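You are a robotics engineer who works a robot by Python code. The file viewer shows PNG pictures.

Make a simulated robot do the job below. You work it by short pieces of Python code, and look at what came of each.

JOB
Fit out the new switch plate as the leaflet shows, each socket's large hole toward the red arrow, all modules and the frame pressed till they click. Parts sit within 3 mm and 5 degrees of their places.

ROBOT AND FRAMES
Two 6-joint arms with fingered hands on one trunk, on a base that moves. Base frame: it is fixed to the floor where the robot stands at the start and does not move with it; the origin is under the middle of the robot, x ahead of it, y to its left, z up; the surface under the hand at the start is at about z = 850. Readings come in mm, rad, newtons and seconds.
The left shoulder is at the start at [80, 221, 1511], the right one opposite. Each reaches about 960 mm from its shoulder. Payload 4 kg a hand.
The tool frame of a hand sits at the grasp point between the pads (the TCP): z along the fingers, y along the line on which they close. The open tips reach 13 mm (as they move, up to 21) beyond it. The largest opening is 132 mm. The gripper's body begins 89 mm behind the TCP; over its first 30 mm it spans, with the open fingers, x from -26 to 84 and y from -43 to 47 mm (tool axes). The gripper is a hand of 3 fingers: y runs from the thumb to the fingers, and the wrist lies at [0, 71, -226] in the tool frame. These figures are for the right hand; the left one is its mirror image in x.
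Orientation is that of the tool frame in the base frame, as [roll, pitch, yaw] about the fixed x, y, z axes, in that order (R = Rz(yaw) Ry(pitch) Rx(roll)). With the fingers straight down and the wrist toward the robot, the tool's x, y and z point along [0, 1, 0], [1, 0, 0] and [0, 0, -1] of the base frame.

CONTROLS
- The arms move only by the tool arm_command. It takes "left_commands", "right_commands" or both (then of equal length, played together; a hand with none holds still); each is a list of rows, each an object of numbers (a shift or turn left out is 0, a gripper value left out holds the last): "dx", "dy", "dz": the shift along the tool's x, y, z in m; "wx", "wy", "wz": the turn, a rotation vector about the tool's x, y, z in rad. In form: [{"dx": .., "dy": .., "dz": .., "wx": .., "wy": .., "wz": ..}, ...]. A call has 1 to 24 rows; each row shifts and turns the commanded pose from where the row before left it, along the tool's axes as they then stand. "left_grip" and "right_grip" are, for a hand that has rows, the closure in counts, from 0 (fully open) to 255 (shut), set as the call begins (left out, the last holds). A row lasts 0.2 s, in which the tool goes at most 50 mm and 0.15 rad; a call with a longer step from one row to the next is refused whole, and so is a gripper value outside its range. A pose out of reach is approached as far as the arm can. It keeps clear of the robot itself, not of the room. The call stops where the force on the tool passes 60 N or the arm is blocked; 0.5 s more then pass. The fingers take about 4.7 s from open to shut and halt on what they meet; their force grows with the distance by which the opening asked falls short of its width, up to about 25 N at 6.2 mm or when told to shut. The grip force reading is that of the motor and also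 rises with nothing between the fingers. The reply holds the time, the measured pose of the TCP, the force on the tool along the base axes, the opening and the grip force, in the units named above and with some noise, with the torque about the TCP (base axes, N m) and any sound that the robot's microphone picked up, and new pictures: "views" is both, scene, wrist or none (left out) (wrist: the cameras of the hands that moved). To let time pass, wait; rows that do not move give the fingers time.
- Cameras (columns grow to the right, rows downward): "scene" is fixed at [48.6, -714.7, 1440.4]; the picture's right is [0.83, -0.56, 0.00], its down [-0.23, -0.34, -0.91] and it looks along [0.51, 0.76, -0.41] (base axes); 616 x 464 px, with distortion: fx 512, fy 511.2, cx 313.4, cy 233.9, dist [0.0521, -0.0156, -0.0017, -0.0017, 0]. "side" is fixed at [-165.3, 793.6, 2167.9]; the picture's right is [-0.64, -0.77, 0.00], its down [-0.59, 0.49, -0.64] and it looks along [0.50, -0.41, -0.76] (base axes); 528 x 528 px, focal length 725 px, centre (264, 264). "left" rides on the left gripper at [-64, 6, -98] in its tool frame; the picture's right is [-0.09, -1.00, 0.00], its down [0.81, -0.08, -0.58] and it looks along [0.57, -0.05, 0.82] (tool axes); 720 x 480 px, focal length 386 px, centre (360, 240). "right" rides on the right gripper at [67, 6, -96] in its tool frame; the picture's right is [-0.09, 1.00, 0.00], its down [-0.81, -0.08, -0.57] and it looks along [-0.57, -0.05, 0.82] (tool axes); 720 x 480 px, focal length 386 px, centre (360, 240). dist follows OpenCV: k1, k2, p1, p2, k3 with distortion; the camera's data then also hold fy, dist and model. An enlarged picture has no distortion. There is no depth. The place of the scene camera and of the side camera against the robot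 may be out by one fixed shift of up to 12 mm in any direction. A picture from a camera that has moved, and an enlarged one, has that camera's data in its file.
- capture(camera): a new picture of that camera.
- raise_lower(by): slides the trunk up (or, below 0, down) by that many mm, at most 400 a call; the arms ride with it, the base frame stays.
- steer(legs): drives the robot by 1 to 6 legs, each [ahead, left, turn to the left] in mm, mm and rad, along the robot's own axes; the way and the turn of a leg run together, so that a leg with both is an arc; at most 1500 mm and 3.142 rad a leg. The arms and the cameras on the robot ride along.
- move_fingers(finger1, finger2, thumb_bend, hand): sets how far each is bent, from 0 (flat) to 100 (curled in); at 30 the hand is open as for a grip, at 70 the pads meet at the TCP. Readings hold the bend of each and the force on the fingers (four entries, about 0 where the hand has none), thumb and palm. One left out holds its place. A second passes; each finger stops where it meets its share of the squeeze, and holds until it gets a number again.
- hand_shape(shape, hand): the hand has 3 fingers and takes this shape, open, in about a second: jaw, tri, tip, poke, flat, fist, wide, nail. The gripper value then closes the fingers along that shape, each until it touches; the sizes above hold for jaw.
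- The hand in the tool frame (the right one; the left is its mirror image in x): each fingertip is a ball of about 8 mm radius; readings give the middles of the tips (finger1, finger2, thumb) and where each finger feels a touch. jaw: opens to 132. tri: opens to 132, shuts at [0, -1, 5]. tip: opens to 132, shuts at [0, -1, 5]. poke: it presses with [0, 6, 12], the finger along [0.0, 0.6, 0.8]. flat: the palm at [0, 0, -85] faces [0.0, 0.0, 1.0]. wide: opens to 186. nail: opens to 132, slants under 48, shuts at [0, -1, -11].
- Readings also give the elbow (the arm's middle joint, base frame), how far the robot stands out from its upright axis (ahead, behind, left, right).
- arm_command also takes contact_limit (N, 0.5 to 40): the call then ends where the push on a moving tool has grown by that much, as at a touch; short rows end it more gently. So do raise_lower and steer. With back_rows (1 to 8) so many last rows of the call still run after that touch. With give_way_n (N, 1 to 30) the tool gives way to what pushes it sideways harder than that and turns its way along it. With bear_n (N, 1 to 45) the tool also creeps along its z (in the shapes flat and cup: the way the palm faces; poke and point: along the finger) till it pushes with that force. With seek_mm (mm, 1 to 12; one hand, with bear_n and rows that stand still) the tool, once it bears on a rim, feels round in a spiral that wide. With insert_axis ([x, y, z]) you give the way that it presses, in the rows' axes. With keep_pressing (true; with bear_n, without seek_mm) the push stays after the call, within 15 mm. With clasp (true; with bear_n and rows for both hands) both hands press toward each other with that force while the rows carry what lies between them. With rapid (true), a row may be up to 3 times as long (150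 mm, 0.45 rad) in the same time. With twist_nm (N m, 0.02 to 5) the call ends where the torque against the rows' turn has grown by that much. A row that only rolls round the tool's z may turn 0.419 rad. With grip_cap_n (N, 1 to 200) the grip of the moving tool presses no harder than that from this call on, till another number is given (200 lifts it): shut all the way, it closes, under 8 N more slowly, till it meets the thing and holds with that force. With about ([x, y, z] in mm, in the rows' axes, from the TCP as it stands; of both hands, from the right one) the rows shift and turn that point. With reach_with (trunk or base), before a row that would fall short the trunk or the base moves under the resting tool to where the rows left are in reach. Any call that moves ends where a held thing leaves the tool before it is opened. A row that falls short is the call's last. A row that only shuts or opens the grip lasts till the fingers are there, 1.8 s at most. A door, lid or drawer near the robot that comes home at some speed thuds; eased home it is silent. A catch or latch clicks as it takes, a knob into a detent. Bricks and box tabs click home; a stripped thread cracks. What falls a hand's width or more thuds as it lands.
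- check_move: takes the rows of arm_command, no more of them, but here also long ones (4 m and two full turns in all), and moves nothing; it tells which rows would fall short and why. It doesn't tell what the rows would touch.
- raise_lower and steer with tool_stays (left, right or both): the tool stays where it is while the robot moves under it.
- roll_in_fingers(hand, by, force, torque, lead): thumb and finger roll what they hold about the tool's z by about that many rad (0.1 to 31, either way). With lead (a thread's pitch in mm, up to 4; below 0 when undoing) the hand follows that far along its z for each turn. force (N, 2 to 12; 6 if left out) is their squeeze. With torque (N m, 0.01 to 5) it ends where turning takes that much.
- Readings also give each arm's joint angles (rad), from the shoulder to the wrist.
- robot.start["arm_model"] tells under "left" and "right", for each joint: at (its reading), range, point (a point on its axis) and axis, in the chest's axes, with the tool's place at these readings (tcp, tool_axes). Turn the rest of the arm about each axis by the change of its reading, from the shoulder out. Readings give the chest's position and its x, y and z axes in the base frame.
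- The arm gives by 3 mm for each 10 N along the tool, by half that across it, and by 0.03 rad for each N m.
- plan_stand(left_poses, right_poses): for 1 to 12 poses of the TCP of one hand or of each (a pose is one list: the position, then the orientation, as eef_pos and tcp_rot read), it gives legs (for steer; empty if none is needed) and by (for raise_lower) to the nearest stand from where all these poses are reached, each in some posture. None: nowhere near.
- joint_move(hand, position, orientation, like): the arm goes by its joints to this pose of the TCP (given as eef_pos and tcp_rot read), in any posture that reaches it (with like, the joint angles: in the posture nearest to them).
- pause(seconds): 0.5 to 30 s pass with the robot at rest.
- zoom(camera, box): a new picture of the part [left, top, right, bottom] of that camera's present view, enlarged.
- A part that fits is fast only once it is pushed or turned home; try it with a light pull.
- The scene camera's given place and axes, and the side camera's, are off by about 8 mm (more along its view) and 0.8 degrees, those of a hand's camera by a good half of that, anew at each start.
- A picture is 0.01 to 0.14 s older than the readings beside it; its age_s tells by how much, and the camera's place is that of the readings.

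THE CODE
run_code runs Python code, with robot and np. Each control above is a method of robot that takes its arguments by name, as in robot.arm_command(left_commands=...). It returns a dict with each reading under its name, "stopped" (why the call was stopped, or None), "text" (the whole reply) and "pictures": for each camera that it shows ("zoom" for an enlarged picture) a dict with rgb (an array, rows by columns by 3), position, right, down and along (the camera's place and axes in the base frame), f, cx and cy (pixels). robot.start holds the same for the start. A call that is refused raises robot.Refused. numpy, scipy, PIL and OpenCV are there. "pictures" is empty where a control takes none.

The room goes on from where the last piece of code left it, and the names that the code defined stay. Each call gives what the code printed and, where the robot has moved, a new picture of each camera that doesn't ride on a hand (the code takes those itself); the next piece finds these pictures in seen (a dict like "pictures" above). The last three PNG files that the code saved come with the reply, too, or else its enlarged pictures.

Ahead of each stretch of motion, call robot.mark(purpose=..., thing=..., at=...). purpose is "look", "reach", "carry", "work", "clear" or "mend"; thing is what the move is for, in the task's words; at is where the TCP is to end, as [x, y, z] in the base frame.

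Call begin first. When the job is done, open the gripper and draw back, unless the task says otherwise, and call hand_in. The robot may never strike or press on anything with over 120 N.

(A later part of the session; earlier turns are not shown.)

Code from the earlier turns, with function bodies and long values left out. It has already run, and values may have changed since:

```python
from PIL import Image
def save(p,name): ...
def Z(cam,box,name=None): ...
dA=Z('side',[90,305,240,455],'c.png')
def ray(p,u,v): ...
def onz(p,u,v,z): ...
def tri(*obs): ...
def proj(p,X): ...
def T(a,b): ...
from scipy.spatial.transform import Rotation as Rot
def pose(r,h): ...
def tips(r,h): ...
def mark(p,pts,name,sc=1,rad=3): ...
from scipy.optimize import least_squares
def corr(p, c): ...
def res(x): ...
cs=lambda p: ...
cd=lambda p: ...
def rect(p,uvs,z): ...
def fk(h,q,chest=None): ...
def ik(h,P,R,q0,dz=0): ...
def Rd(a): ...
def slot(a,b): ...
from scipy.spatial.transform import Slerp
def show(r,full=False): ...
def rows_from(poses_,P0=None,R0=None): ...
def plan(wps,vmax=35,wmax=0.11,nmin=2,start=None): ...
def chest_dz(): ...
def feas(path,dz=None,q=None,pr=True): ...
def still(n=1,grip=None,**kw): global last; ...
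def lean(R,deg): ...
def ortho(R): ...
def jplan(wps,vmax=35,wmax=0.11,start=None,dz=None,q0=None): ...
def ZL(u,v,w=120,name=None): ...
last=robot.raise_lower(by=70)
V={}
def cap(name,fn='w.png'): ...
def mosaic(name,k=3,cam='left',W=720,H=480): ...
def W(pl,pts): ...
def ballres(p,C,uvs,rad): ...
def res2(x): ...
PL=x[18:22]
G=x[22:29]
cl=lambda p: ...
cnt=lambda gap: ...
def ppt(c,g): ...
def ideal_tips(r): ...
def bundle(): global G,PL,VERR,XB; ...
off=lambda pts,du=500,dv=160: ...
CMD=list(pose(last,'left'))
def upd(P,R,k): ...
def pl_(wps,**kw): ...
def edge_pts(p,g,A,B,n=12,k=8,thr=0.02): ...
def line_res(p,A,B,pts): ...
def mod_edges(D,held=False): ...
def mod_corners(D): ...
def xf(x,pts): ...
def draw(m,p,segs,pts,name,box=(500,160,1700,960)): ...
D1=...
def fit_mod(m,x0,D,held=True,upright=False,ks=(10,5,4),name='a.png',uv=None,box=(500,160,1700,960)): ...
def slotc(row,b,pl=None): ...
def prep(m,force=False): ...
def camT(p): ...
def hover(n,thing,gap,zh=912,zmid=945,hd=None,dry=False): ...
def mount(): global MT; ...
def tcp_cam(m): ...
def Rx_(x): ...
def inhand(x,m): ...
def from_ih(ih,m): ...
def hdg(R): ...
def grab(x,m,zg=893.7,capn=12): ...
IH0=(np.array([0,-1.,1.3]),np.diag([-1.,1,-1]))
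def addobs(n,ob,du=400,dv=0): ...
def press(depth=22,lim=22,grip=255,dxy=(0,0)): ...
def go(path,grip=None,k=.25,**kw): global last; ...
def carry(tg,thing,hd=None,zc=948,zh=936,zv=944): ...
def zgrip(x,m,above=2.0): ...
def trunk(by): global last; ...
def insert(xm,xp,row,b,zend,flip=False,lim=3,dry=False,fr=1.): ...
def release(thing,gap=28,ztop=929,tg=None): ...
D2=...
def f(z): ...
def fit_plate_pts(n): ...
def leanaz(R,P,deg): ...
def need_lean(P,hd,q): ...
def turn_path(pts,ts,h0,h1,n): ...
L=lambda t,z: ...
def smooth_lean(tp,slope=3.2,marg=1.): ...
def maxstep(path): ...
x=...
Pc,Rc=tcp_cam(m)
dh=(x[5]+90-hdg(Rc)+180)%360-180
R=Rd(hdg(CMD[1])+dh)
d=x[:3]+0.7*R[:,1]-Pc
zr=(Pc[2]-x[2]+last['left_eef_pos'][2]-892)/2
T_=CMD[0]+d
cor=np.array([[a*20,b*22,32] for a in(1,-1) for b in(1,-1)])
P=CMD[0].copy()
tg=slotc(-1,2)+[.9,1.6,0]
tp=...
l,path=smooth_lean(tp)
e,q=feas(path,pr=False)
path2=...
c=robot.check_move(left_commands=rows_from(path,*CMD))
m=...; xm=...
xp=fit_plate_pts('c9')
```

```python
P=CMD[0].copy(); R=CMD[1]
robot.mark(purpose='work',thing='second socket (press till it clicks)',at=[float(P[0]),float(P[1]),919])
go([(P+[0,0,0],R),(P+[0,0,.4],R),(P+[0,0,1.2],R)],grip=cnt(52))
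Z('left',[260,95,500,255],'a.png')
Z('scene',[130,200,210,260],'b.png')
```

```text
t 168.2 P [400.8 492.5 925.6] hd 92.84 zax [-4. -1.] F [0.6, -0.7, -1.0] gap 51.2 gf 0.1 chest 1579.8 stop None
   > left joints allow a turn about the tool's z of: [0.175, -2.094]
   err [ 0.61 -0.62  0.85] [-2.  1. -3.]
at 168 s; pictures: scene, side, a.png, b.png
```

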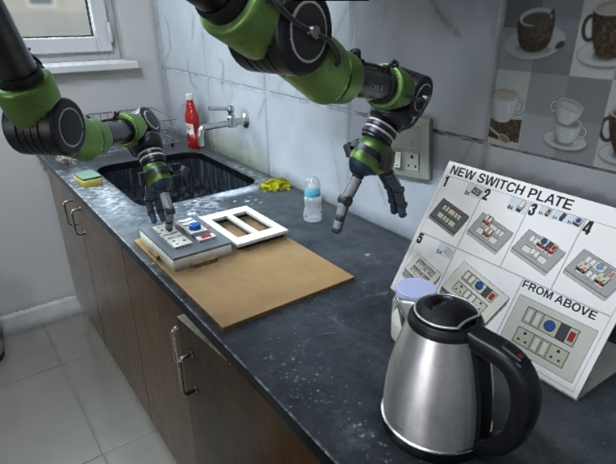

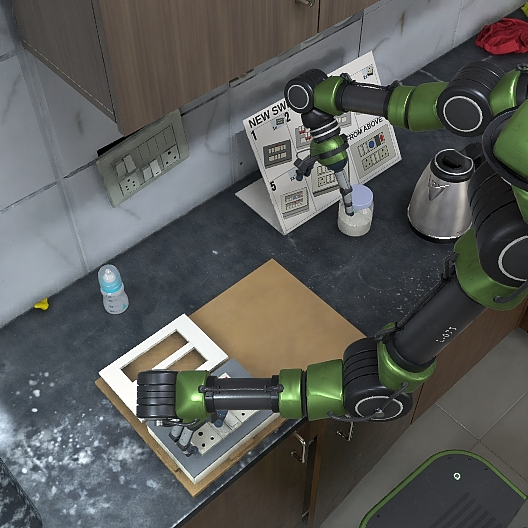

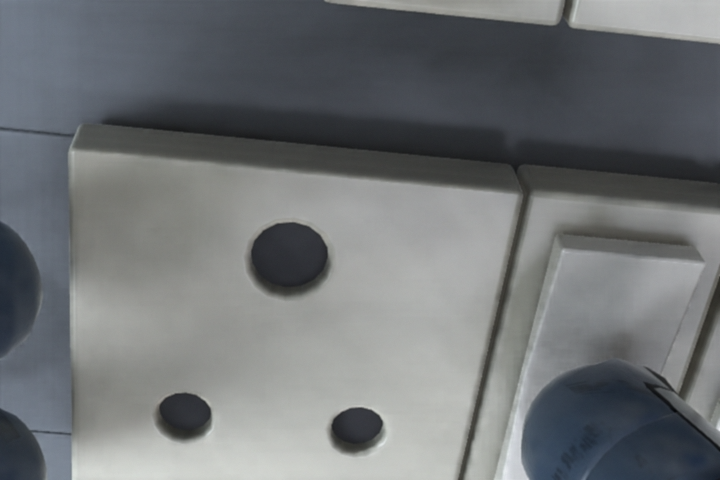

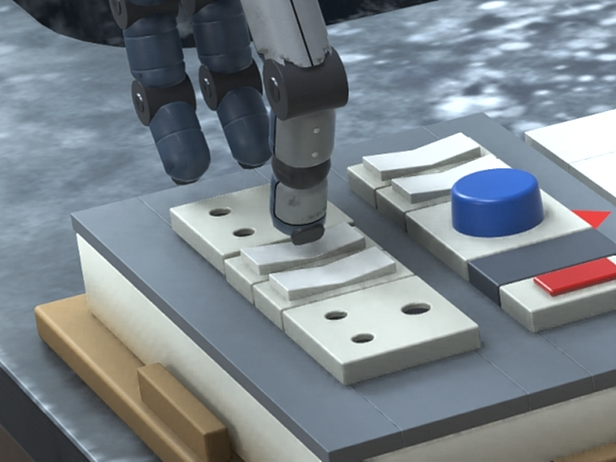

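```python
P=CMD[0].copy(); R=Rd(92.8)
go([(P+np.array([-1.2,-3,0])*t+[0,0,1.2*np.sin(np.pi*t)-t],R) for t in np.linspace(0,1,7)[1:]],grip=cnt(14))
ok=press(depth=26,grip=None,lim=25); print(ok)
Z('scene',[130,200,210,260],'a.png')
sF=Z('scene',[192,195,295,272],'b.png')
dF=Z('side',[90,305,240,455],'c.png')
print(rect(cd(dA),[(182,408),(32,237),(332,30),(486,181)],885.9))
for uv in [(104,223),(305,84),(349,131),(148,274),(168,294),(368,150),(416,195),(215,346)]: print(onz(cd(dA),*uv,885.9))
print(onz(cl(V['c7']),1874+200,142,885.9),onz(cl(V['c7']),1568+200,105,885.9),onz(cl(V['c5']),1570,75,885.9),onz(cl(V['c5']),1243,37,885.9))
```

```text
t 170.0 P [400.  488.9 923.4] hd 92.78 zax [-4. -1.] F [0.3, -0.3, 0.9] gap 12.7 gf 0.1 chest 1579.8 stop None
   > left joints allow a turn about the tool's z of: [0.175, -2.094]
   err [ 0.86 -1.07 -0.56] [-1.  4. -0.]
t 172.0 P [401.7 492.2 918.7] hd 92.84 zax [-4. -1.] F [-0.6, -0.2, 0.5] gap 11.3 gf 8.9 chest 1579.9 stop stopped in row 8 (left hand): the force on the tool changed by as much as was asked; the commanded pose now lies on the row's line, as far along as the tool got
   > left joints allow a turn about the tool's z of: [0.175, -2.094]
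   > heard: snap
   > stopped in row 8 (left hand): the force on the tool changed by as much as was asked; the commanded pose now lies on the row's line, as far along as the tool got
   err [2.34 2.5  0.  ] [-1.  3.  1.]
True
(array([596.18, 451.6 , 885.9 ]), np.float64(149.02339226084763), np.float64(2.2760988876935278), np.float64(220.95547071868378), np.float64(-87.52984366042843))
[647.03 527.73 885.9 ]
[652.68 380.35 885.9 ]
[607.46 379.88 885.9 ]
[601.42 526.67 885.9 ]
[582.9  525.06 885.9 ]
[589.08 379.14 885.9 ]
[545.26 376.05 885.9 ]
[537.56 523.12 885.9 ]
[526.99 339.24 885.9 ] [525.27 375.68 885.9 ] [526.44 337.21 885.9 ] [524.71 373.78 885.9 ]
at 172 s; pictures: scene, side, a.png, b.png, c.png
```

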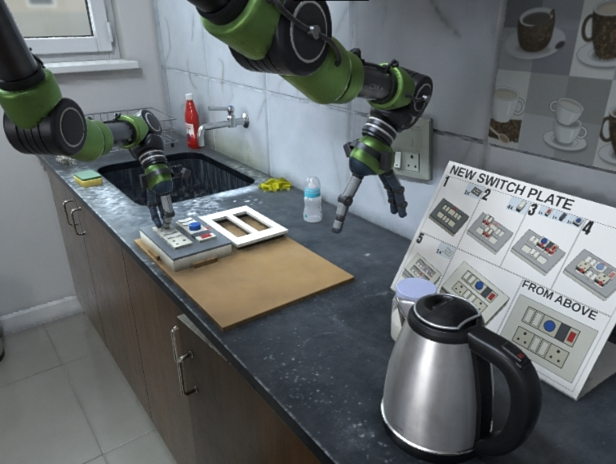

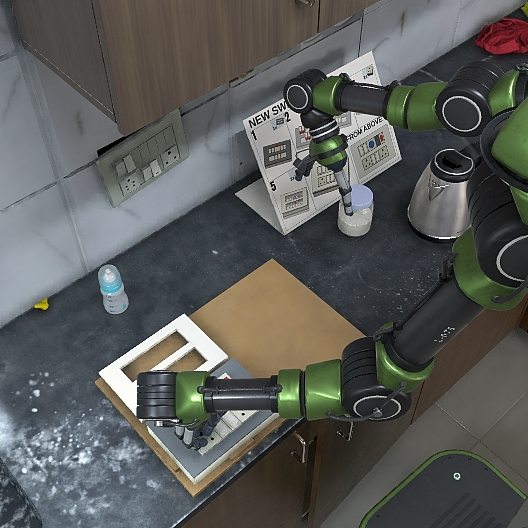

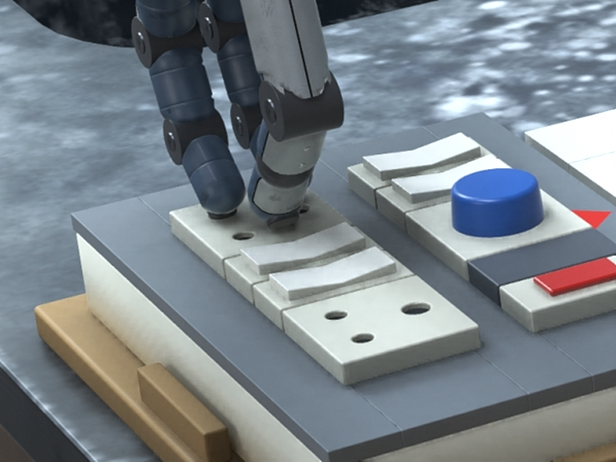

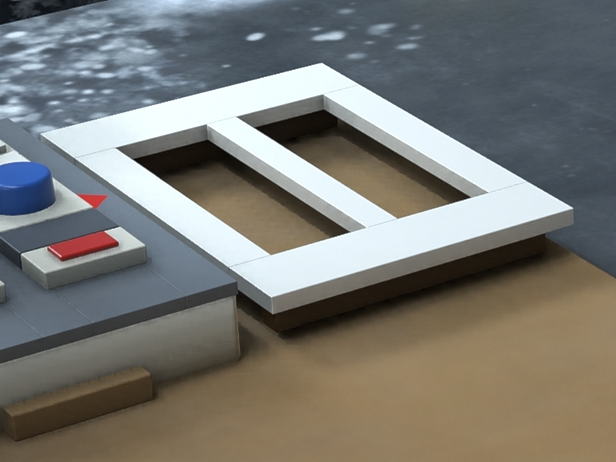

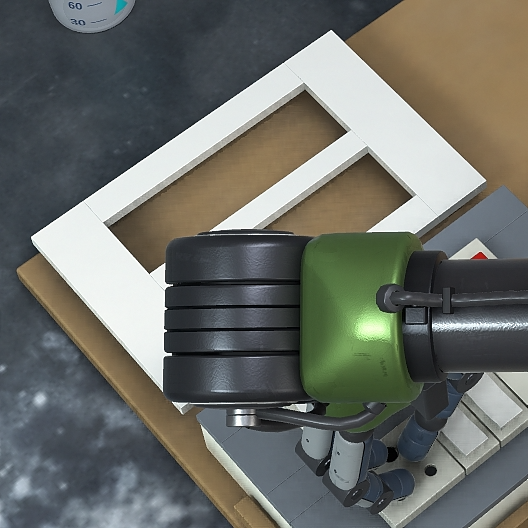

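```python
FR=np.array([596.2,451.6,885.9,0,0,2.4]); BG=-39
gp=xf(FR,[0,BG,0]); print(gp)
P=CMD[0].copy(); T_=np.r_[gp[:2],908.]; L=lambda t,z:np.r_[(P+(T_-P)*t)[:2],z]
path=pl_([(L(.015,932),Rd(99)),(L(.25,946),Rd(122)),(L(.7,938),Rd(160)),(L(.96,920),Rd(178)),(T_,Rd(182.4))],vmax=28,wmax=.115)
e,q=feas(path+[(T_-[0,0,21],Rd(182.4))],pr=False); print(len(path),e,q,maxstep(path))
c=robot.check_move(left_commands=rows_from(path+[(T_-[0,0,21],Rd(182.4))],*CMD)); print(c['text'])
if c['text'].startswith('every row') and maxstep(path)[1]<.149:
    robot.mark(purpose='reach',thing='frame',at=[float(gp[0]),float(gp[1]),888])
    go(path,grip=cnt(28))
    m=mosaic('hF'); Image.fromarray(m['rgb'][0:960,200:1960]).save('a.png')
```

```text
[597.83 412.63 885.9 ]
16 4.5120403156331235e-09 [ 0.4   0.36  0.    0.94  0.37 -0.66  2.56] (np.float64(0.022302146474994535), np.float64(0.11304395839398135))
every row is in reach
left fingertips at the last pose, as now bent (base frame): [[588.0, 424.0, 884.0], [589.0, 400.0, 884.0], [607.0, 413.0, 886.0]]
t 175.8 P [598.5 412.5 907.6] hd -177.61 zax [3. 6.] F [0.7, -0.8, 0.1] gap 28.8 gf 0.2 chest 1580.3 stop None
   > left joints allow a turn about the tool's z of: [1.396, -0.175]
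   err [ 0.67 -0.13 -0.4 ] [ 6. -3. -0.]
at 176 s; pictures: scene, side, a.png
```

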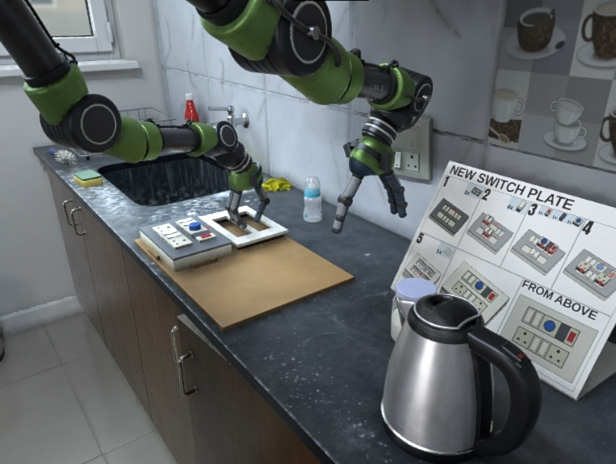

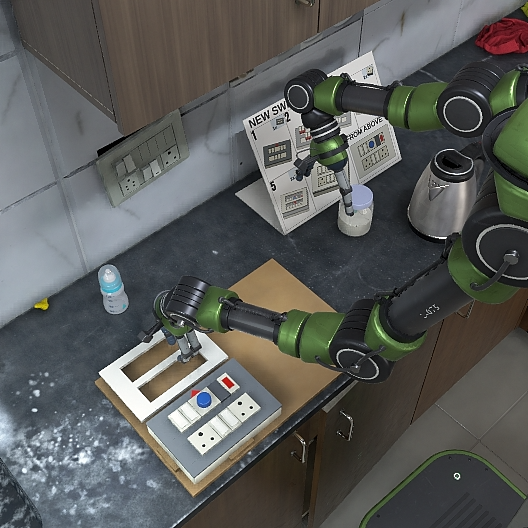

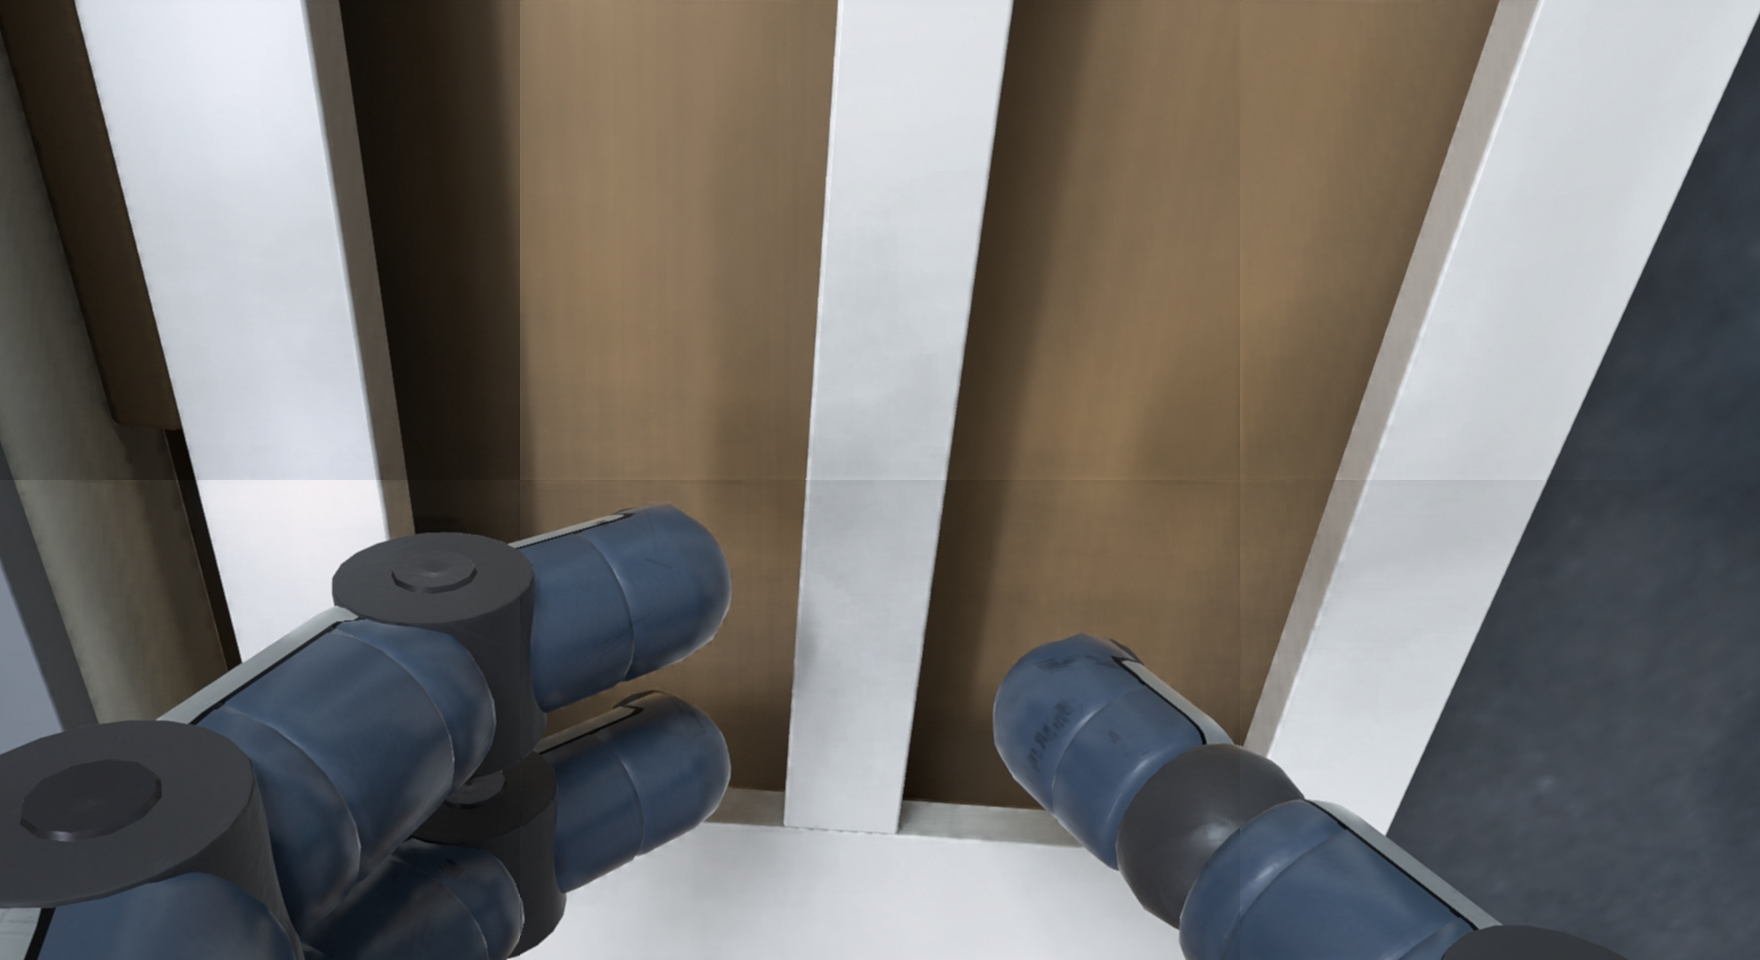

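```python
def fr_edges(F,held=False):
    ox,ho,hb,hl,t=F
    if not held:
        return np.array([((-ox,15,0),(-ox,-40,0)),((ox,0,0),(ox,-70,0)),((-ho,12,-t),(-ho,-35,-t)),((ho,2,-t),(ho,-60,-t)),((-hb,10,0),(-hb,-68,0)),((hb,10,0),(hb,-68,0)),((hb+2,-hl,-t),(hb+18,-hl,-t)),((-hb-1,-hl,-t),(-hb-8,-hl,-t))],float)
F0=np.array([74.21,53.8,8.2,73.7,8]); xF=FR.copy(); p=cl(V['hF']); g=prep(V['hF'])
for k in (25,10,5):
    EP=[edge_pts(p,g,*xf(xF,e),k=k,n=14) for e in fr_edges(F0)]
    def f(z):
        F=F0.copy(); F[1:3]=z[6:8]
        return np.r_[np.concatenate([line_res(p,*xf(z[:6],e),q) for e,q in zip(fr_edges(F),EP)]),z[3]/.15,z[4]/.15]
    s=least_squares(f,np.r_[xF,F0[1:3]],loss='soft_l1'); xF=s.x[:6]; F0[1:3]=s.x[6:8]
print(xF,F0,np.median(abs(s.fun))); draw(V['hF'],p,[xf(xF,e) for e in fr_edges(F0)],EP,'a.png',(200,0,1960,960))
Pc,Rc=tcp_cam(V['hF']); print(Pc,hdg(Rc),Rx_(xF).T@(Pc-xF[:3]))
print([Rx_(xF).T@(onz(p,u+200,v,xF[2])-xF[:3]) for u,v in [(784,827),(897,834),(303,0),(1540,0)]])
dP2=Z('side',[140,350,290,500],'b.png')
sP2=Z('scene',[135,200,238,277],'c.png')
```

```text
[596.45 452.65 886.38   0.01   0.01   2.5 ] [74.21 54.26  7.71 73.7   8.  ] 0.23070661372759452
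[596.62 412.47 908.62] -177.59771057920565 [ -1.59 -40.14  22.25]
[array([ -7.59, -73.4 ,   0.01]), array([  7.7 , -73.27,   0.01]), array([-54.38,  17.12,  -0.01]), array([54.11, 27.79,  0.  ])]
at 176 s; pictures: a.png, b.png, c.png
```

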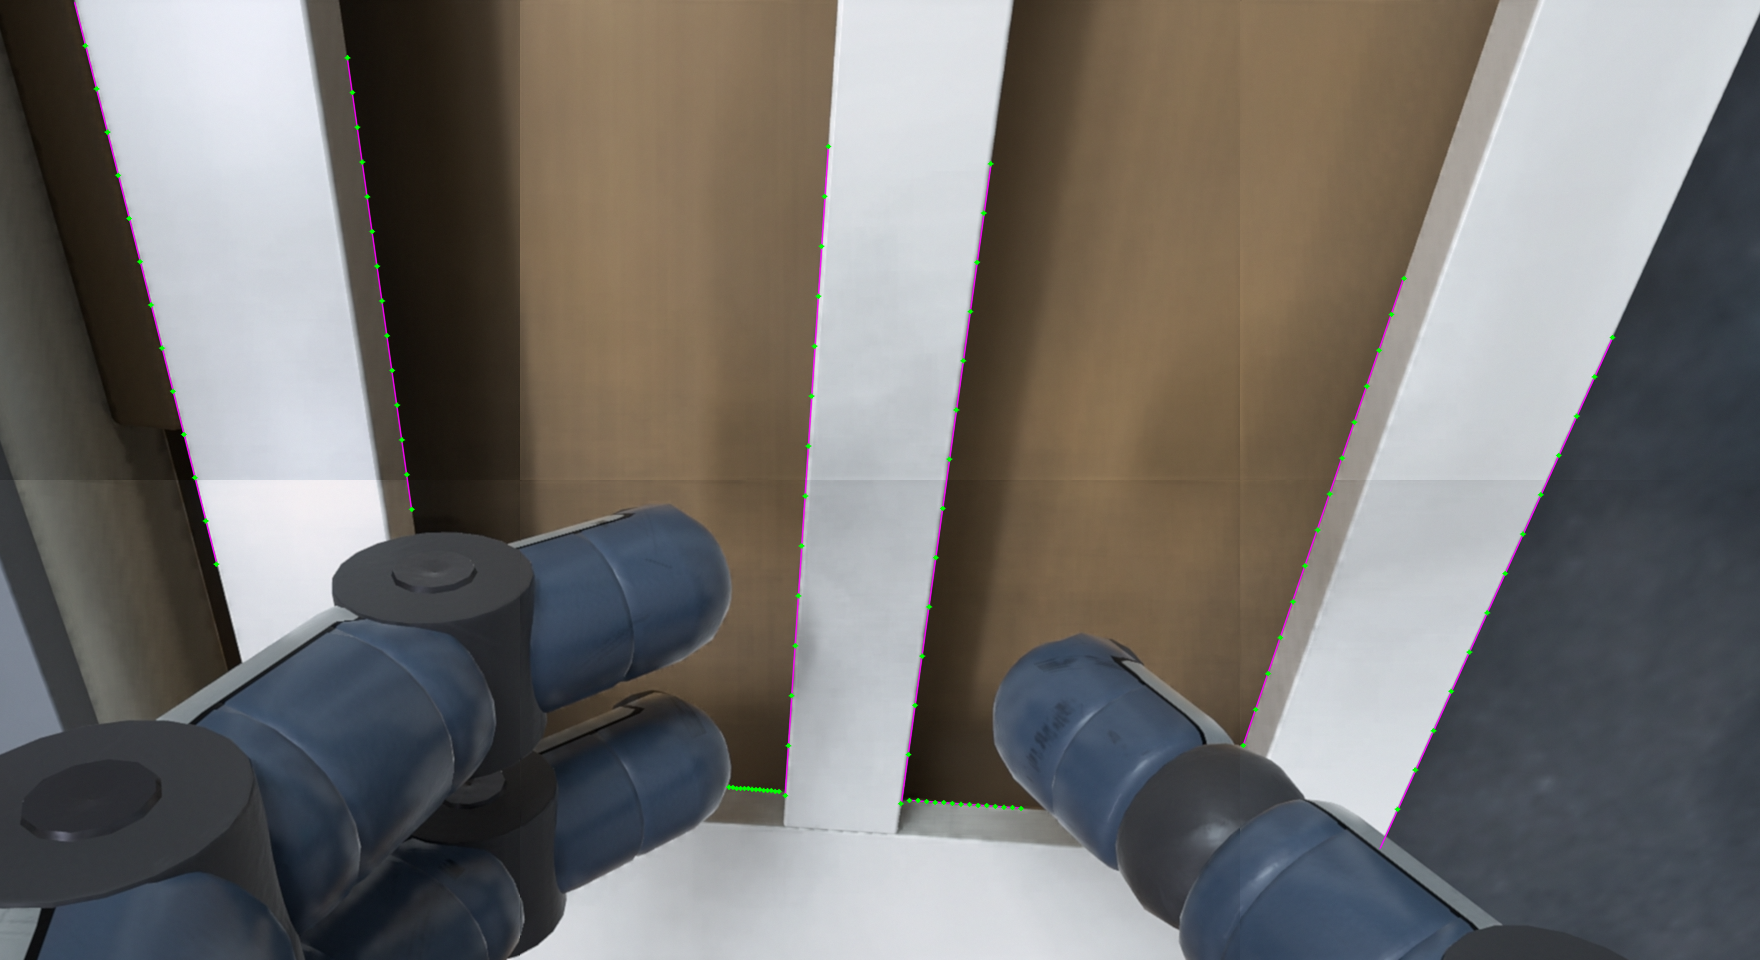

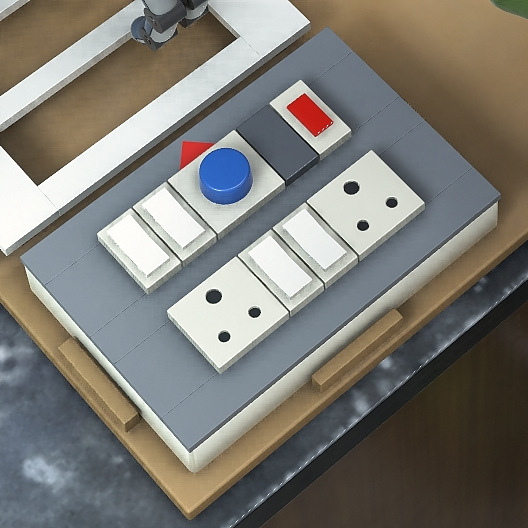

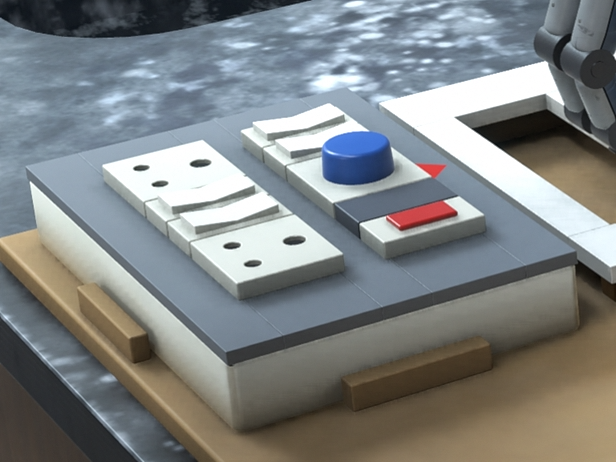

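```python
want=xf(xF,[-0.9,-38,1.6]); d=want-Pc; print(d)
R=Rd(hdg(CMD[1])+(xF[5]+180-hdg(Rc)+180)%360-180); T_=CMD[0]+d; print(T_,hdg(R))
go(pl_([(T_+[0,0,12],R),(T_,R)],vmax=12))
still(1,grip=255,grip_cap_n=22); print(last.get('left_touch'),last['left_finger forces'])
if 10<last['left_finger_gap']<17 and min(last['left_finger forces'][:2])>5:
    tgF=W(PL,[[0,-38,0]])[0]
    robot.mark(purpose='carry',thing='frame',at=[float(tgF[0]),float(tgF[1]),919])
    P=CMD[0].copy(); R=CMD[1]
    go([(P+[0,0,z],R) for z in (2,6,12,19,24)]); print(last.get('left_touch'),last['left_finger forces'],last['left_torque'])
m=mosaic('gF'); Image.fromarray(m['rgb'][0:960,0:2160]).save('a.png')
Z('scene',[192,190,295,267],'b.png')
```

```text
[  0.59   2.17 -20.65]
[598.59 414.77 887.25] -177.50680081120672
t 177.2 P [598.1 415.2 887.3] hd -177.61 zax [3. 6.] F [0.1, 0.1, -0.1] gap 28.8 gf 0.1 chest 1580.3 stop None
   > left joints allow a turn about the tool's z of: [1.047, -0.175]
   err [-0.49  0.43  0.05] [ 6. -3. -2.]
t 178.8 P [598.2 415.2 887.4] hd -177.61 zax [1. 4.] F [-0.1, 0.5, -0.1] gap 13.0 gf 21.7 chest 1580.3 stop None
   > left joints allow a turn about the tool's z of: [1.047, -0.175]
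[[-12.7, 7.0, 5.0], [11.5, 7.3, 4.8], [0.0, -8.2, 3.3]] [10.4, 10.8, 0.0, 0.0, 21.0, 0.1]
t 180.4 P [597.6 414.7 912.1] hd -177.61 zax [1. 4.] F [-0.4, 0.0, -0.8] gap 13.0 gf 21.8 chest 1580.3 stop None
   > left joints allow a turn about the tool's z of: [1.396, -0.175]
   err [-0.87 -0.18  0.84] [ 3. -1. -1.]
[[-11.4, 6.0, 4.6], [11.5, 7.4, 5.2], [0.4, -7.2, 3.2]] [10.3, 10.8, 0.0, 0.1, 21.1, 0.0] [-0.01, -0.01, -0.01]
at 180 s; pictures: scene, side, b.png
```

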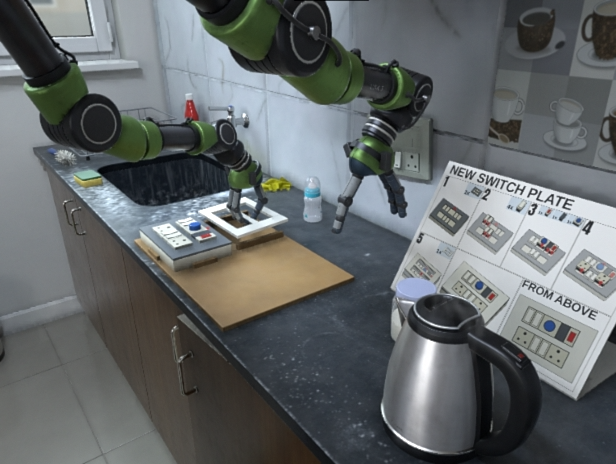

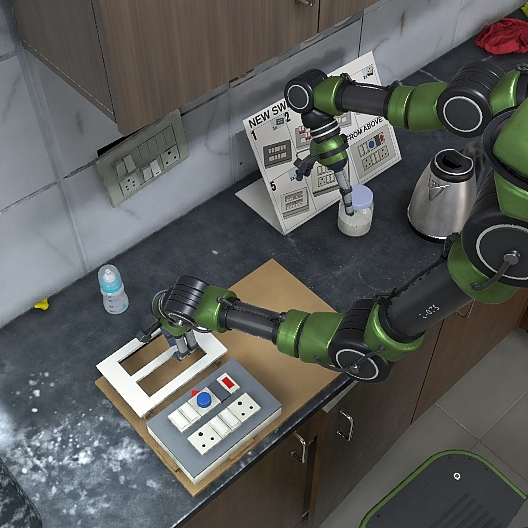

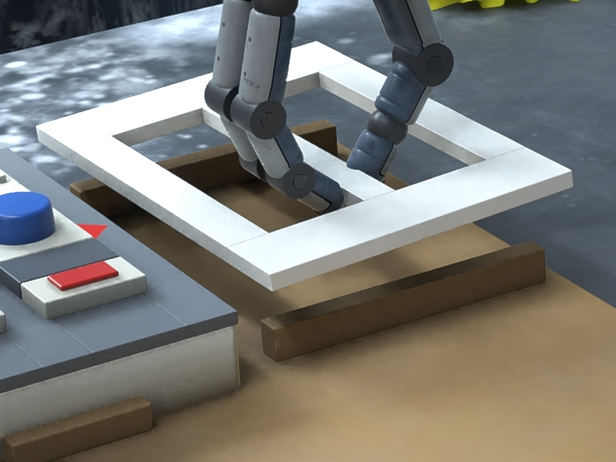

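```python
def fr_edges(F,held=False):
    ox,ho,hb,hl,t=F
    return np.array([((-ox,15,0),(-ox,-25,0)),((ox,5,0),(ox,-45,0)),((-ho,15,-t),(-ho,-20,-t)),((ho,15,-t),(ho,-45,-t)),((-hb,18,0),(-hb,-18,0)),((hb,18,0),(hb,-28,0)),((-hb,-62,0),(-hb,-70,0)),((hb,-50,0),(hb,-68,0)),((hb+1,-hl,-t),(hb+16,-hl,-t)),((-hb-1,-hl,-t),(-hb-10,-hl,-t))],float)
def fit_frame(m,x0,ks=(30,15,8,4),name='a.png',box=(0,0,2160,960)):
    p=cl(m); g=prep(m); x=np.array(x0,float); E=fr_edges(F0)
    for k in ks:
        EP=[edge_pts(p,g,*xf(x,e),k=k,n=12) for e in E]
        s=least_squares(lambda y:np.concatenate([line_res(p,*xf(y,e),q) for e,q in zip(E,EP)]),x,loss='soft_l1'); x=s.x
    print('frame',x,np.median(abs(s.fun)),len(s.fun))
    if name: draw(m,p,[xf(x,e) for e in E],EP,name,box)
    return x
Pc,Rc=tcp_cam(m); x0=xF.copy(); x0[:3]=Pc-Rx_(xF)@[-.9,-38,1.6]
xg=fit_frame(m,x0,box=(100,0,2060,960)); IHF=inhand(xg,m); print(Rx_(xg).T@(Pc-xg[:3]))
```

```text
frame [598.86 454.42 912.11  -0.37   1.36   2.87] 0.6538224392983085 88
[ -1.82 -40.05  -0.19]
at 180 s; pictures: a.png
```

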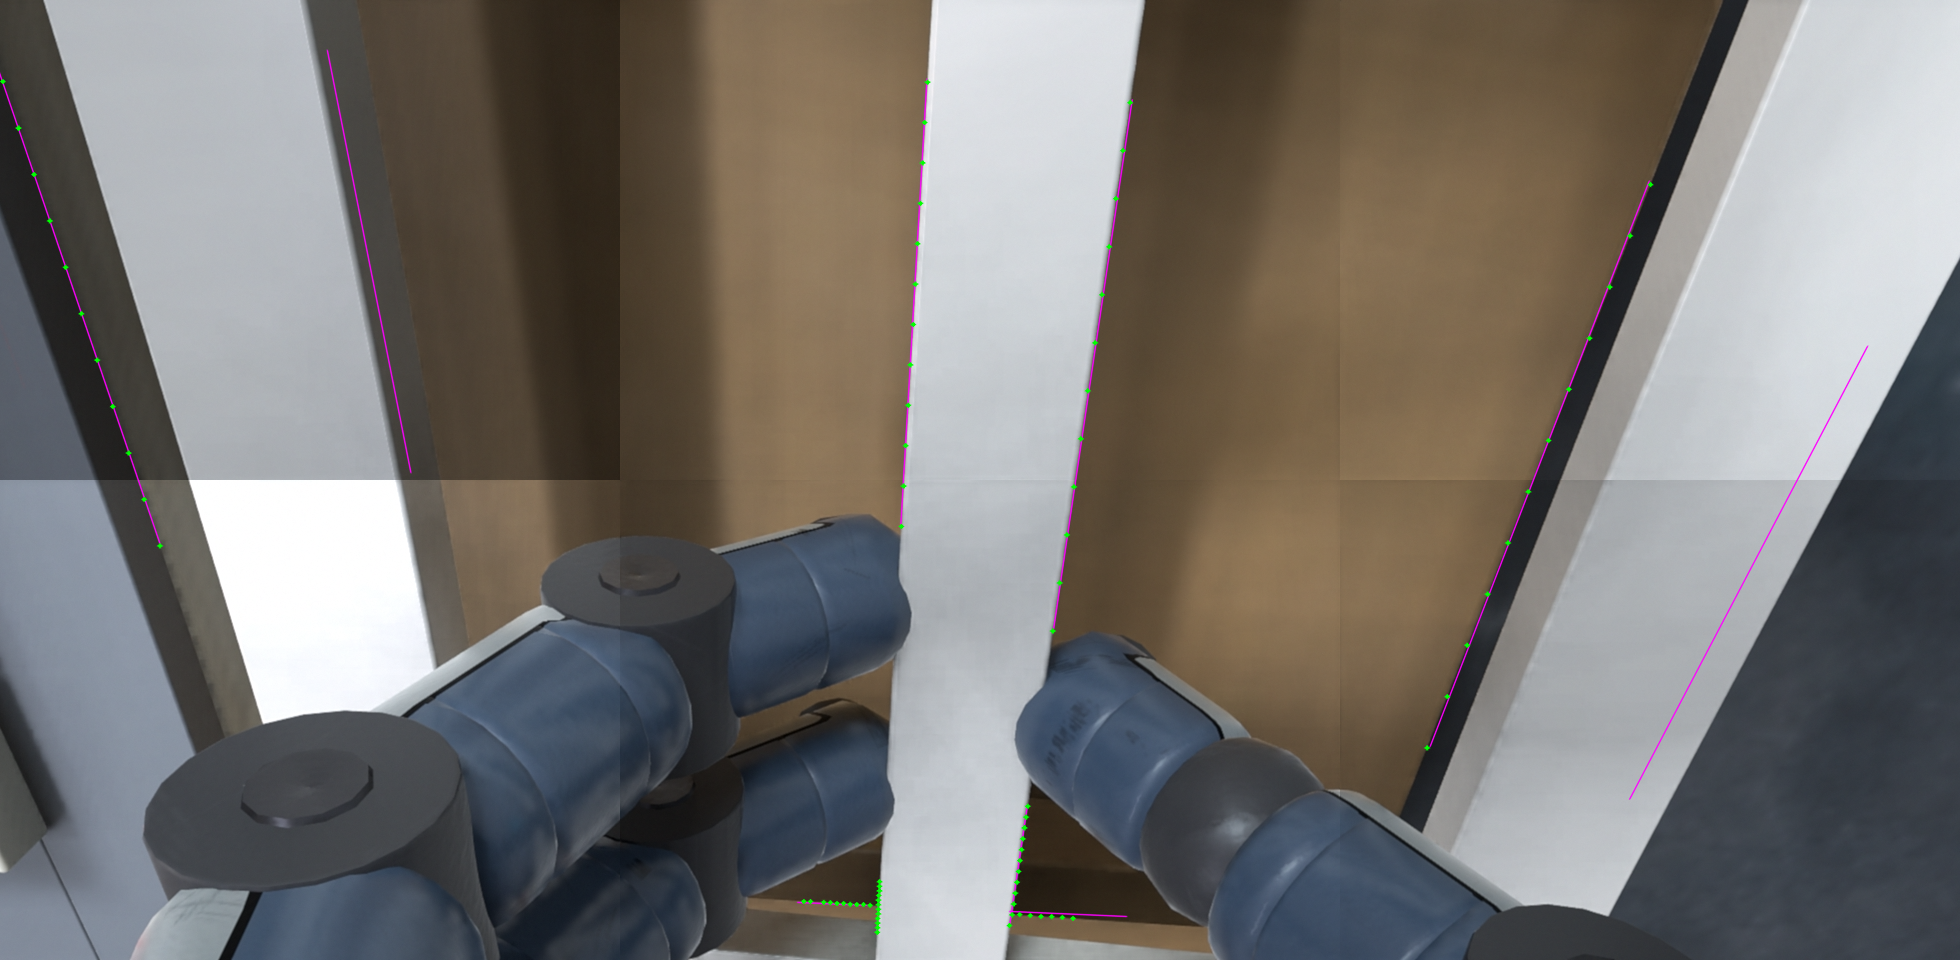

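```python
ox,ho,hb,hl,t=F0
LA=lambda a,z:((a,20,z),(a,-60,z)); LB=lambda b,z:((-40,b,z),(40,b,z))
obs=[(LA(-ox,0),[(44,0),(263,722)]),(LA(ox,0),[(1960,260),(1609,914)]),(LA(-ho,0),[(301,0),(435,668)]),(LA(-ho,-t),[(358,0),(469,645)]),(LA(ho,-t),[(1748,0),(1421,831)]),(LA(ho,0),[(1809,0),(1455,851)]),(LA(-hb,0),[(932,0),(877,958)]),(LA(hb,0),[(1145,0),(1005,958)]),(LB(-hl,-t),[(1010,936),(1211,952)])]
def fit_lines(m,obs,x0,du=0,dv=0,level=False):
    p=cl(m)
    s=least_squares(lambda y:np.concatenate([line_res(p,*xf(y,e),np.array(q,float)+[du,dv]) for e,q in obs]+[y[3:5]/(.12 if level else 100)]),x0); print('lines',s.x,s.fun.std(),abs(s.fun).max()); return s.x
xg=fit_lines(m,obs,x0,du=100)
xg=fit_frame(m,xg,ks=(5,4),name=None); IHF=inhand(xg,m); print(Rx_(xg).T@(Pc-xg[:3]))
FC=np.array([[a*74.2,b*110.4,-8] for a in(-1,1) for b in(-1,1)]); print(xf(xg,FC))
```

```text
lines [598.98 451.48 911.34  -1.17  -3.14   2.95] 1.2729136076078276 2.578254771067302
frame [598.99 451.56 911.28  -1.24  -3.13   2.95] 0.26635145882545386 120
[ -1.8  -37.2    0.23]
[[531.   337.35 901.63]
 [519.88 557.82 896.86]
 [678.98 344.99 909.73]
 [667.87 565.46 904.97]]
at 180 s; pictures: none, as the robot has not moved
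```

```python
def tcp_for(xt,xnow,m):
    Pc,Rc=tcp_cam(m); dR=Rx_(xt)@Rx_(xnow).T
    return CMD[0]+(xt[:3]+dR@(Pc-xnow[:3])-Pc), dR@CMD[1]
xt=np.array([431.9,444.3,922.0,-3.6,0,2.5])
Pt,Rt=tcp_for(xt,xg,m); print(Pt,Rt,Pc,CMD[0])
P=CMD[0].copy(); sl=Slerp([0,1],Rot.from_matrix([CMD[1],Rt])); L=lambda t,z,s:(np.r_[(P+(Pt-P)*t)[:2],z],sl(s).as_matrix())
path=pl_([L(.04,933,.25),L(.25,943,.55),L(.8,942,1),L(.995,936,1)],vmax=22)+[(Pt+[0,0,5],Rt),(Pt+[0,0,1.5],Rt),(Pt,Rt)]
print(len(path),feas(path,pr=False),maxstep(path))
for Pp,Rp in path: print(Pp, (Pp+(IHF[0]+FC@IHF[1].T)@Rp.T)[:2].ravel())
c=robot.check_move(left_commands=rows_from(path,*CMD)); print(c['text'])
if c['text'].startswith('every row'):
    go(path); print(last.get('left_touch'))
    m=mosaic('cF'); xg2=fit_frame(m,from_ih(IHF,m),ks=(8,5,4),box=(100,0,2060,960)); print(inhand(xg2,m)[0],IHF[0])
    zb=Z('left',[240,300,480,460],'b.png')
    sG=Z('scene',[135,195,238,272],'c.png')
```

```text
[430.92 407.65 923.82] [[ 0.03 -1.   -0.05]
 [-1.   -0.03 -0.04]
 [ 0.04  0.05 -1.  ]] [599.05 414.33 912.22] [598.25 414.83 911.47]
14 (np.float64(3.1588398912755435e-09), array([ 0.59, -0.07,  0.  ,  1.61,  0.41, -1.02,  2.48])) (np.float64(0.022660550213136073), np.float64(0.01215532349558484))
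[597.52 414.8  918.28] [529.38 337.83 908.21 518.29 558.29 903.21]
[592.28 414.58 932.17] [523.95 337.64 923.27 513.13 558.08 916.74]
[575.44 413.85 940.31] [506.91 336.96 932.63 496.38 557.36 924.5 ]
[552.97 412.89 943.  ] [484.26 336.05 936.44 473.98 556.4  926.86]
[532.28 412.   942.94] [463.47 335.19 937.09 453.34 555.51 926.58]
[511.33 411.1  942.78] [442.42 334.33 937.64 432.43 554.61 926.21]
[490.3  410.2  942.51] [421.3  333.47 938.09 411.45 553.71 925.72]
[469.42 409.31 942.12] [400.32 332.62 938.4  390.6  552.81 925.11]
[448.81 408.42 940.  ] [379.69 331.75 936.46 370.   551.92 922.94]
[436.01 407.87 937.01] [366.89 331.2  933.47 357.21 551.37 919.95]
[431.76 407.69 936.  ] [362.64 331.02 932.46 352.95 551.19 918.94]
[430.92 407.65 928.82] [361.8  330.98 925.28 352.11 551.16 911.76]
[430.92 407.65 925.32] [361.8  330.98 921.78 352.11 551.16 908.26]
[430.92 407.65 923.82] [361.8  330.98 920.28 352.11 551.16 906.76]
every row is in reach
left fingertips at the last pose, as now bent (base frame): [[417.0, 419.0, 919.0], [419.0, 395.0, 920.0], [445.0, 408.0, 920.0]]
t 183.5 P [430.3 406.9 922.7] hd -178.12 zax [-49. -40.] F [-0.7, -0.8, -0.4] gap 12.7 gf 22.4 chest 1580.7 stop None
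   > left joints allow a turn about the tool's z of: [1.745, -0.349]
   err [-0.62 -0.75 -1.12] [ 2. -3.  0.]
[[-12.9, 7.7, 5.1], [11.4, 7.3, 4.7], [-0.2, -8.0, 3.1]]
frame [431.48 442.38 920.01  -3.65   0.2    2.46] 0.23337607178585673 120
[-37.38  -1.69   1.06] [-37.2   -1.51   0.96]
at 183 s; pictures: scene, side, a.png, b.png, c.png
```

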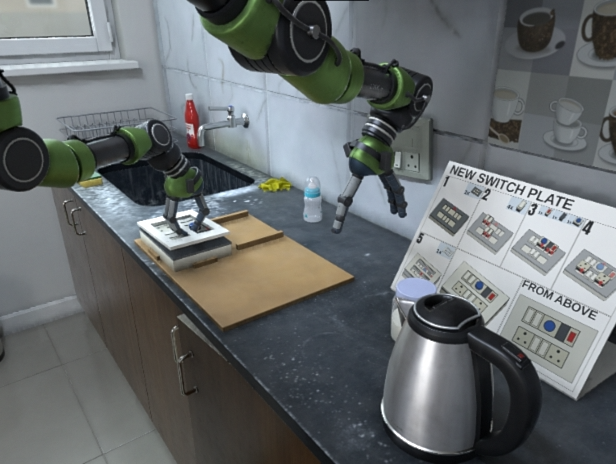

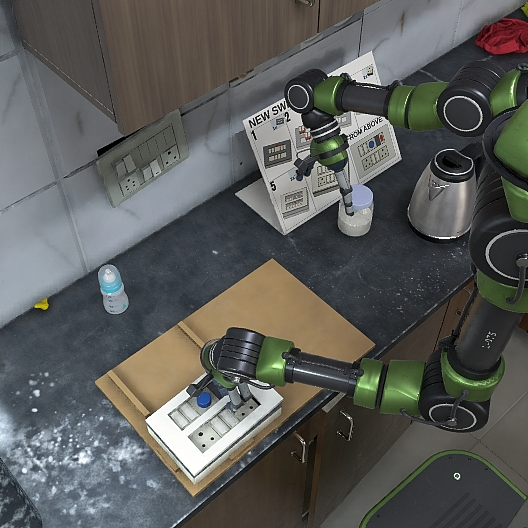

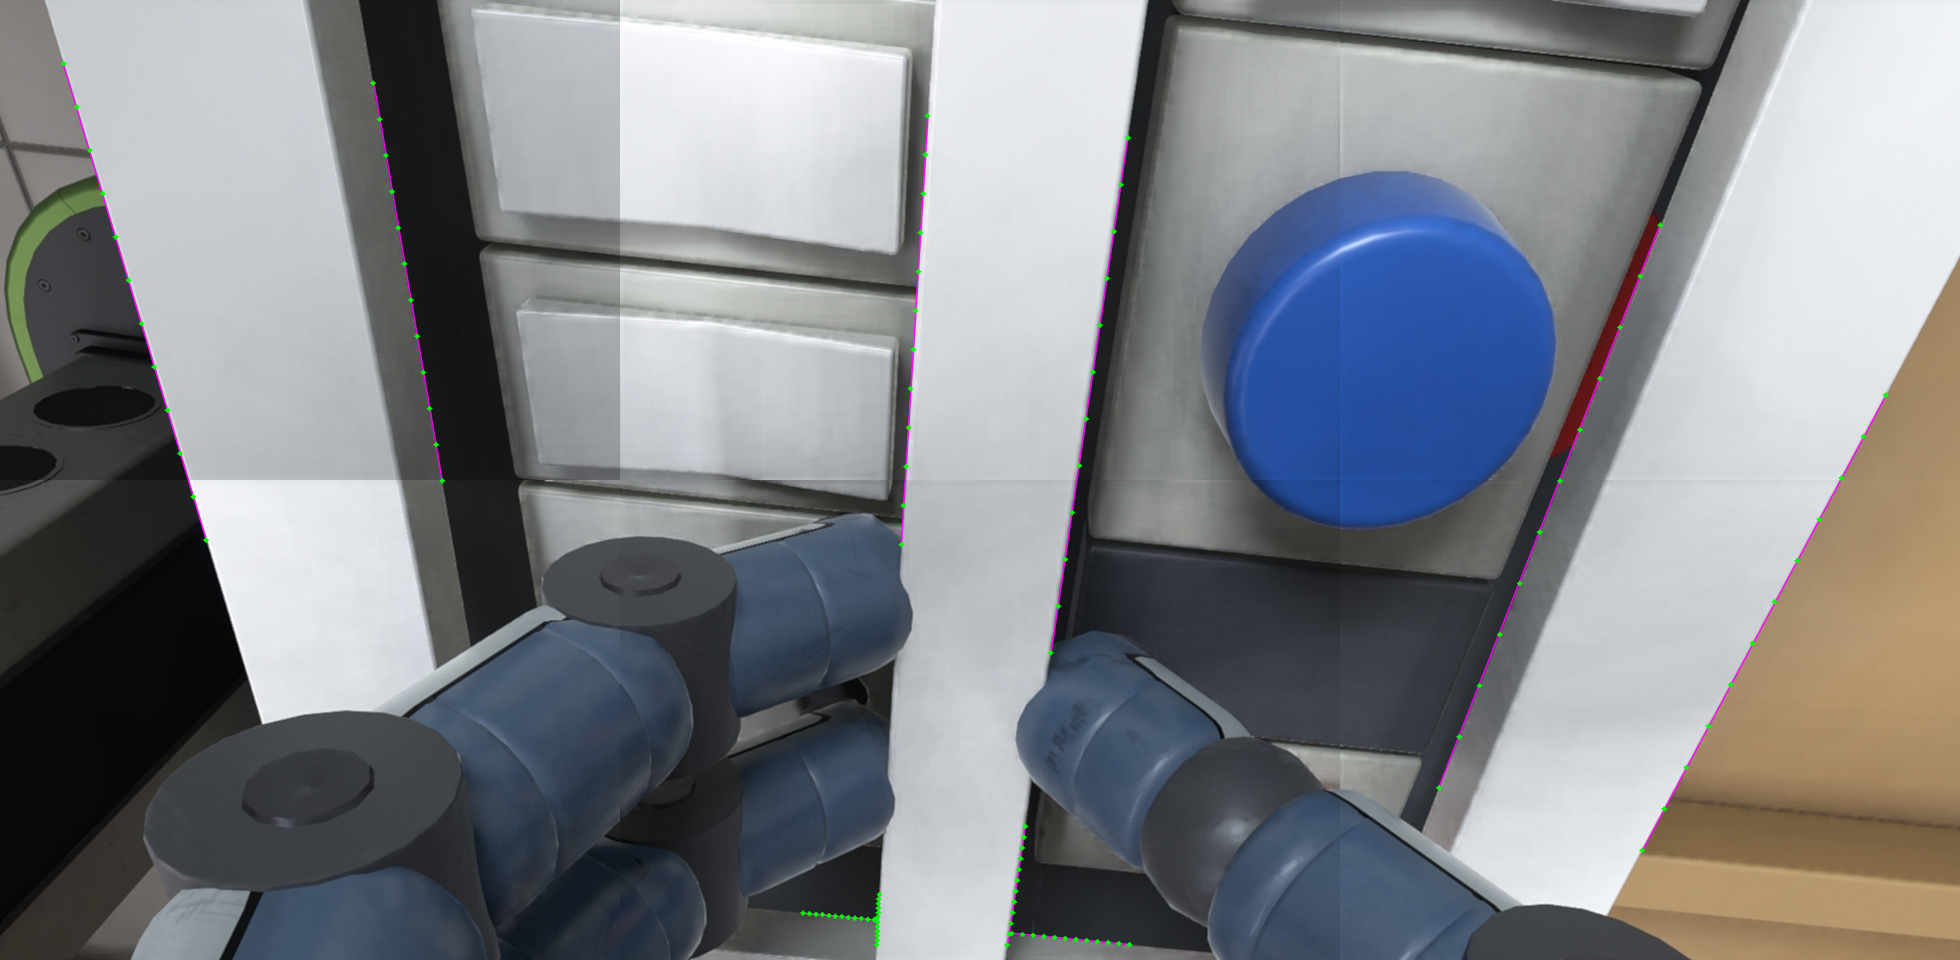

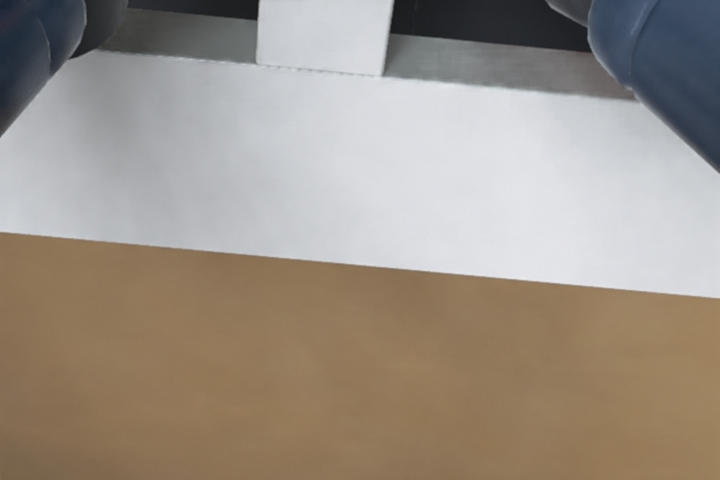

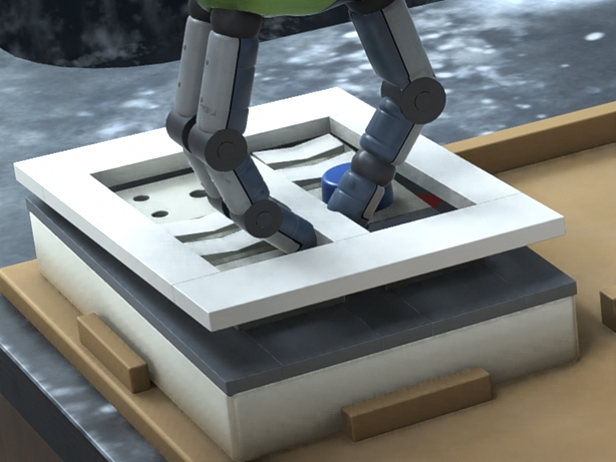

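```python
ca=G[0]+D1[0]/2; hw=D1[1]/2; pt=G[2]
obsP=[(LA(-ca,8),[(440,3),(474,230),(515,470),(536,600)]),(LA(ca,8),[(1701,92),(1497,572),(1422,752)]),(LB(.5*pt-hw,8),[(482,238),(915,286)]),(LB(-.5*pt-hw,8),[(522,478),(860,511)]),(LB(1.5*pt-hw,8),[(1182,12),(1705,68)]),(LB(-D2[1]/2,8),[(1095,538),(1490,576)]),(LB(-2.5*pt-hw,8),[(1038,862),(1140,870)])]
xp=fit_lines(m,obsP,np.r_[PL[:3],0,0,PL[3]],du=100,level=True)
CE=np.array([((-ca,22,8),(-ca,3,8)),((-ca,-3,8),(-ca,-22,8)),((ca,20,8),(ca,-21,8)),((-50,.5*pt-hw,8),(-14,.5*pt-hw,8)),((12,1.5*pt-hw,8),(50,1.5*pt-hw,8)),((12,-D2[1]/2,8),(50,-D2[1]/2,8)),((10,-2.5*pt-hw,8),(20,-2.5*pt-hw,8))],float)
def fit_caps(m,x0,ks=(4,3)):
    p=cl(m); g=prep(m); x=np.array(x0,float)
    for k in ks:
        EP=[edge_pts(p,g,*xf(x,e),k=k,n=12) for e in CE]
        s=least_squares(lambda y:np.concatenate([line_res(p,*xf(y,e),q) for e,q in zip(CE,EP)]+[y[3:5]/.1]),x,loss='soft_l1'); x=s.x
    print('caps',x,np.median(abs(s.fun)),len(s.fun)); return x
xp2=fit_caps(m,xp)
HC=np.array([[a*ho,b*hl,-8] for a in(-1,1) for b in(-1,1)])
for y in (xp,xp2): print((xf(xg2,HC)-y[:3])@Rx_(y))
print('end edge res',line_res(cl(m),*xf(xg2,LB(-110.37,0)),np.array([(720,1132),(1440,1198)])))
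dG=Z('side',[140,390,230,480],'a.png')
```

```text
lines [434.11 443.23 897.55   0.14   0.13   2.45] 1.245352233427814 1.8233174542318733
caps [434.17 443.18 897.94   0.26   0.09   2.42] 0.2582259738176416 77
[[-56.96 -74.77  19.4 ]
 [-57.01  72.31   9.66]
 [ 51.56 -74.74  19.27]
 [ 51.51  72.33   9.53]]
[[-56.98 -74.7   19.22]
 [-57.1   72.36   9.16]
 [ 51.54 -74.62  19.01]
 [ 51.42  72.43   8.95]]
end edge res [-1.72 -2.08]
at 183 s; pictures: a.png
```

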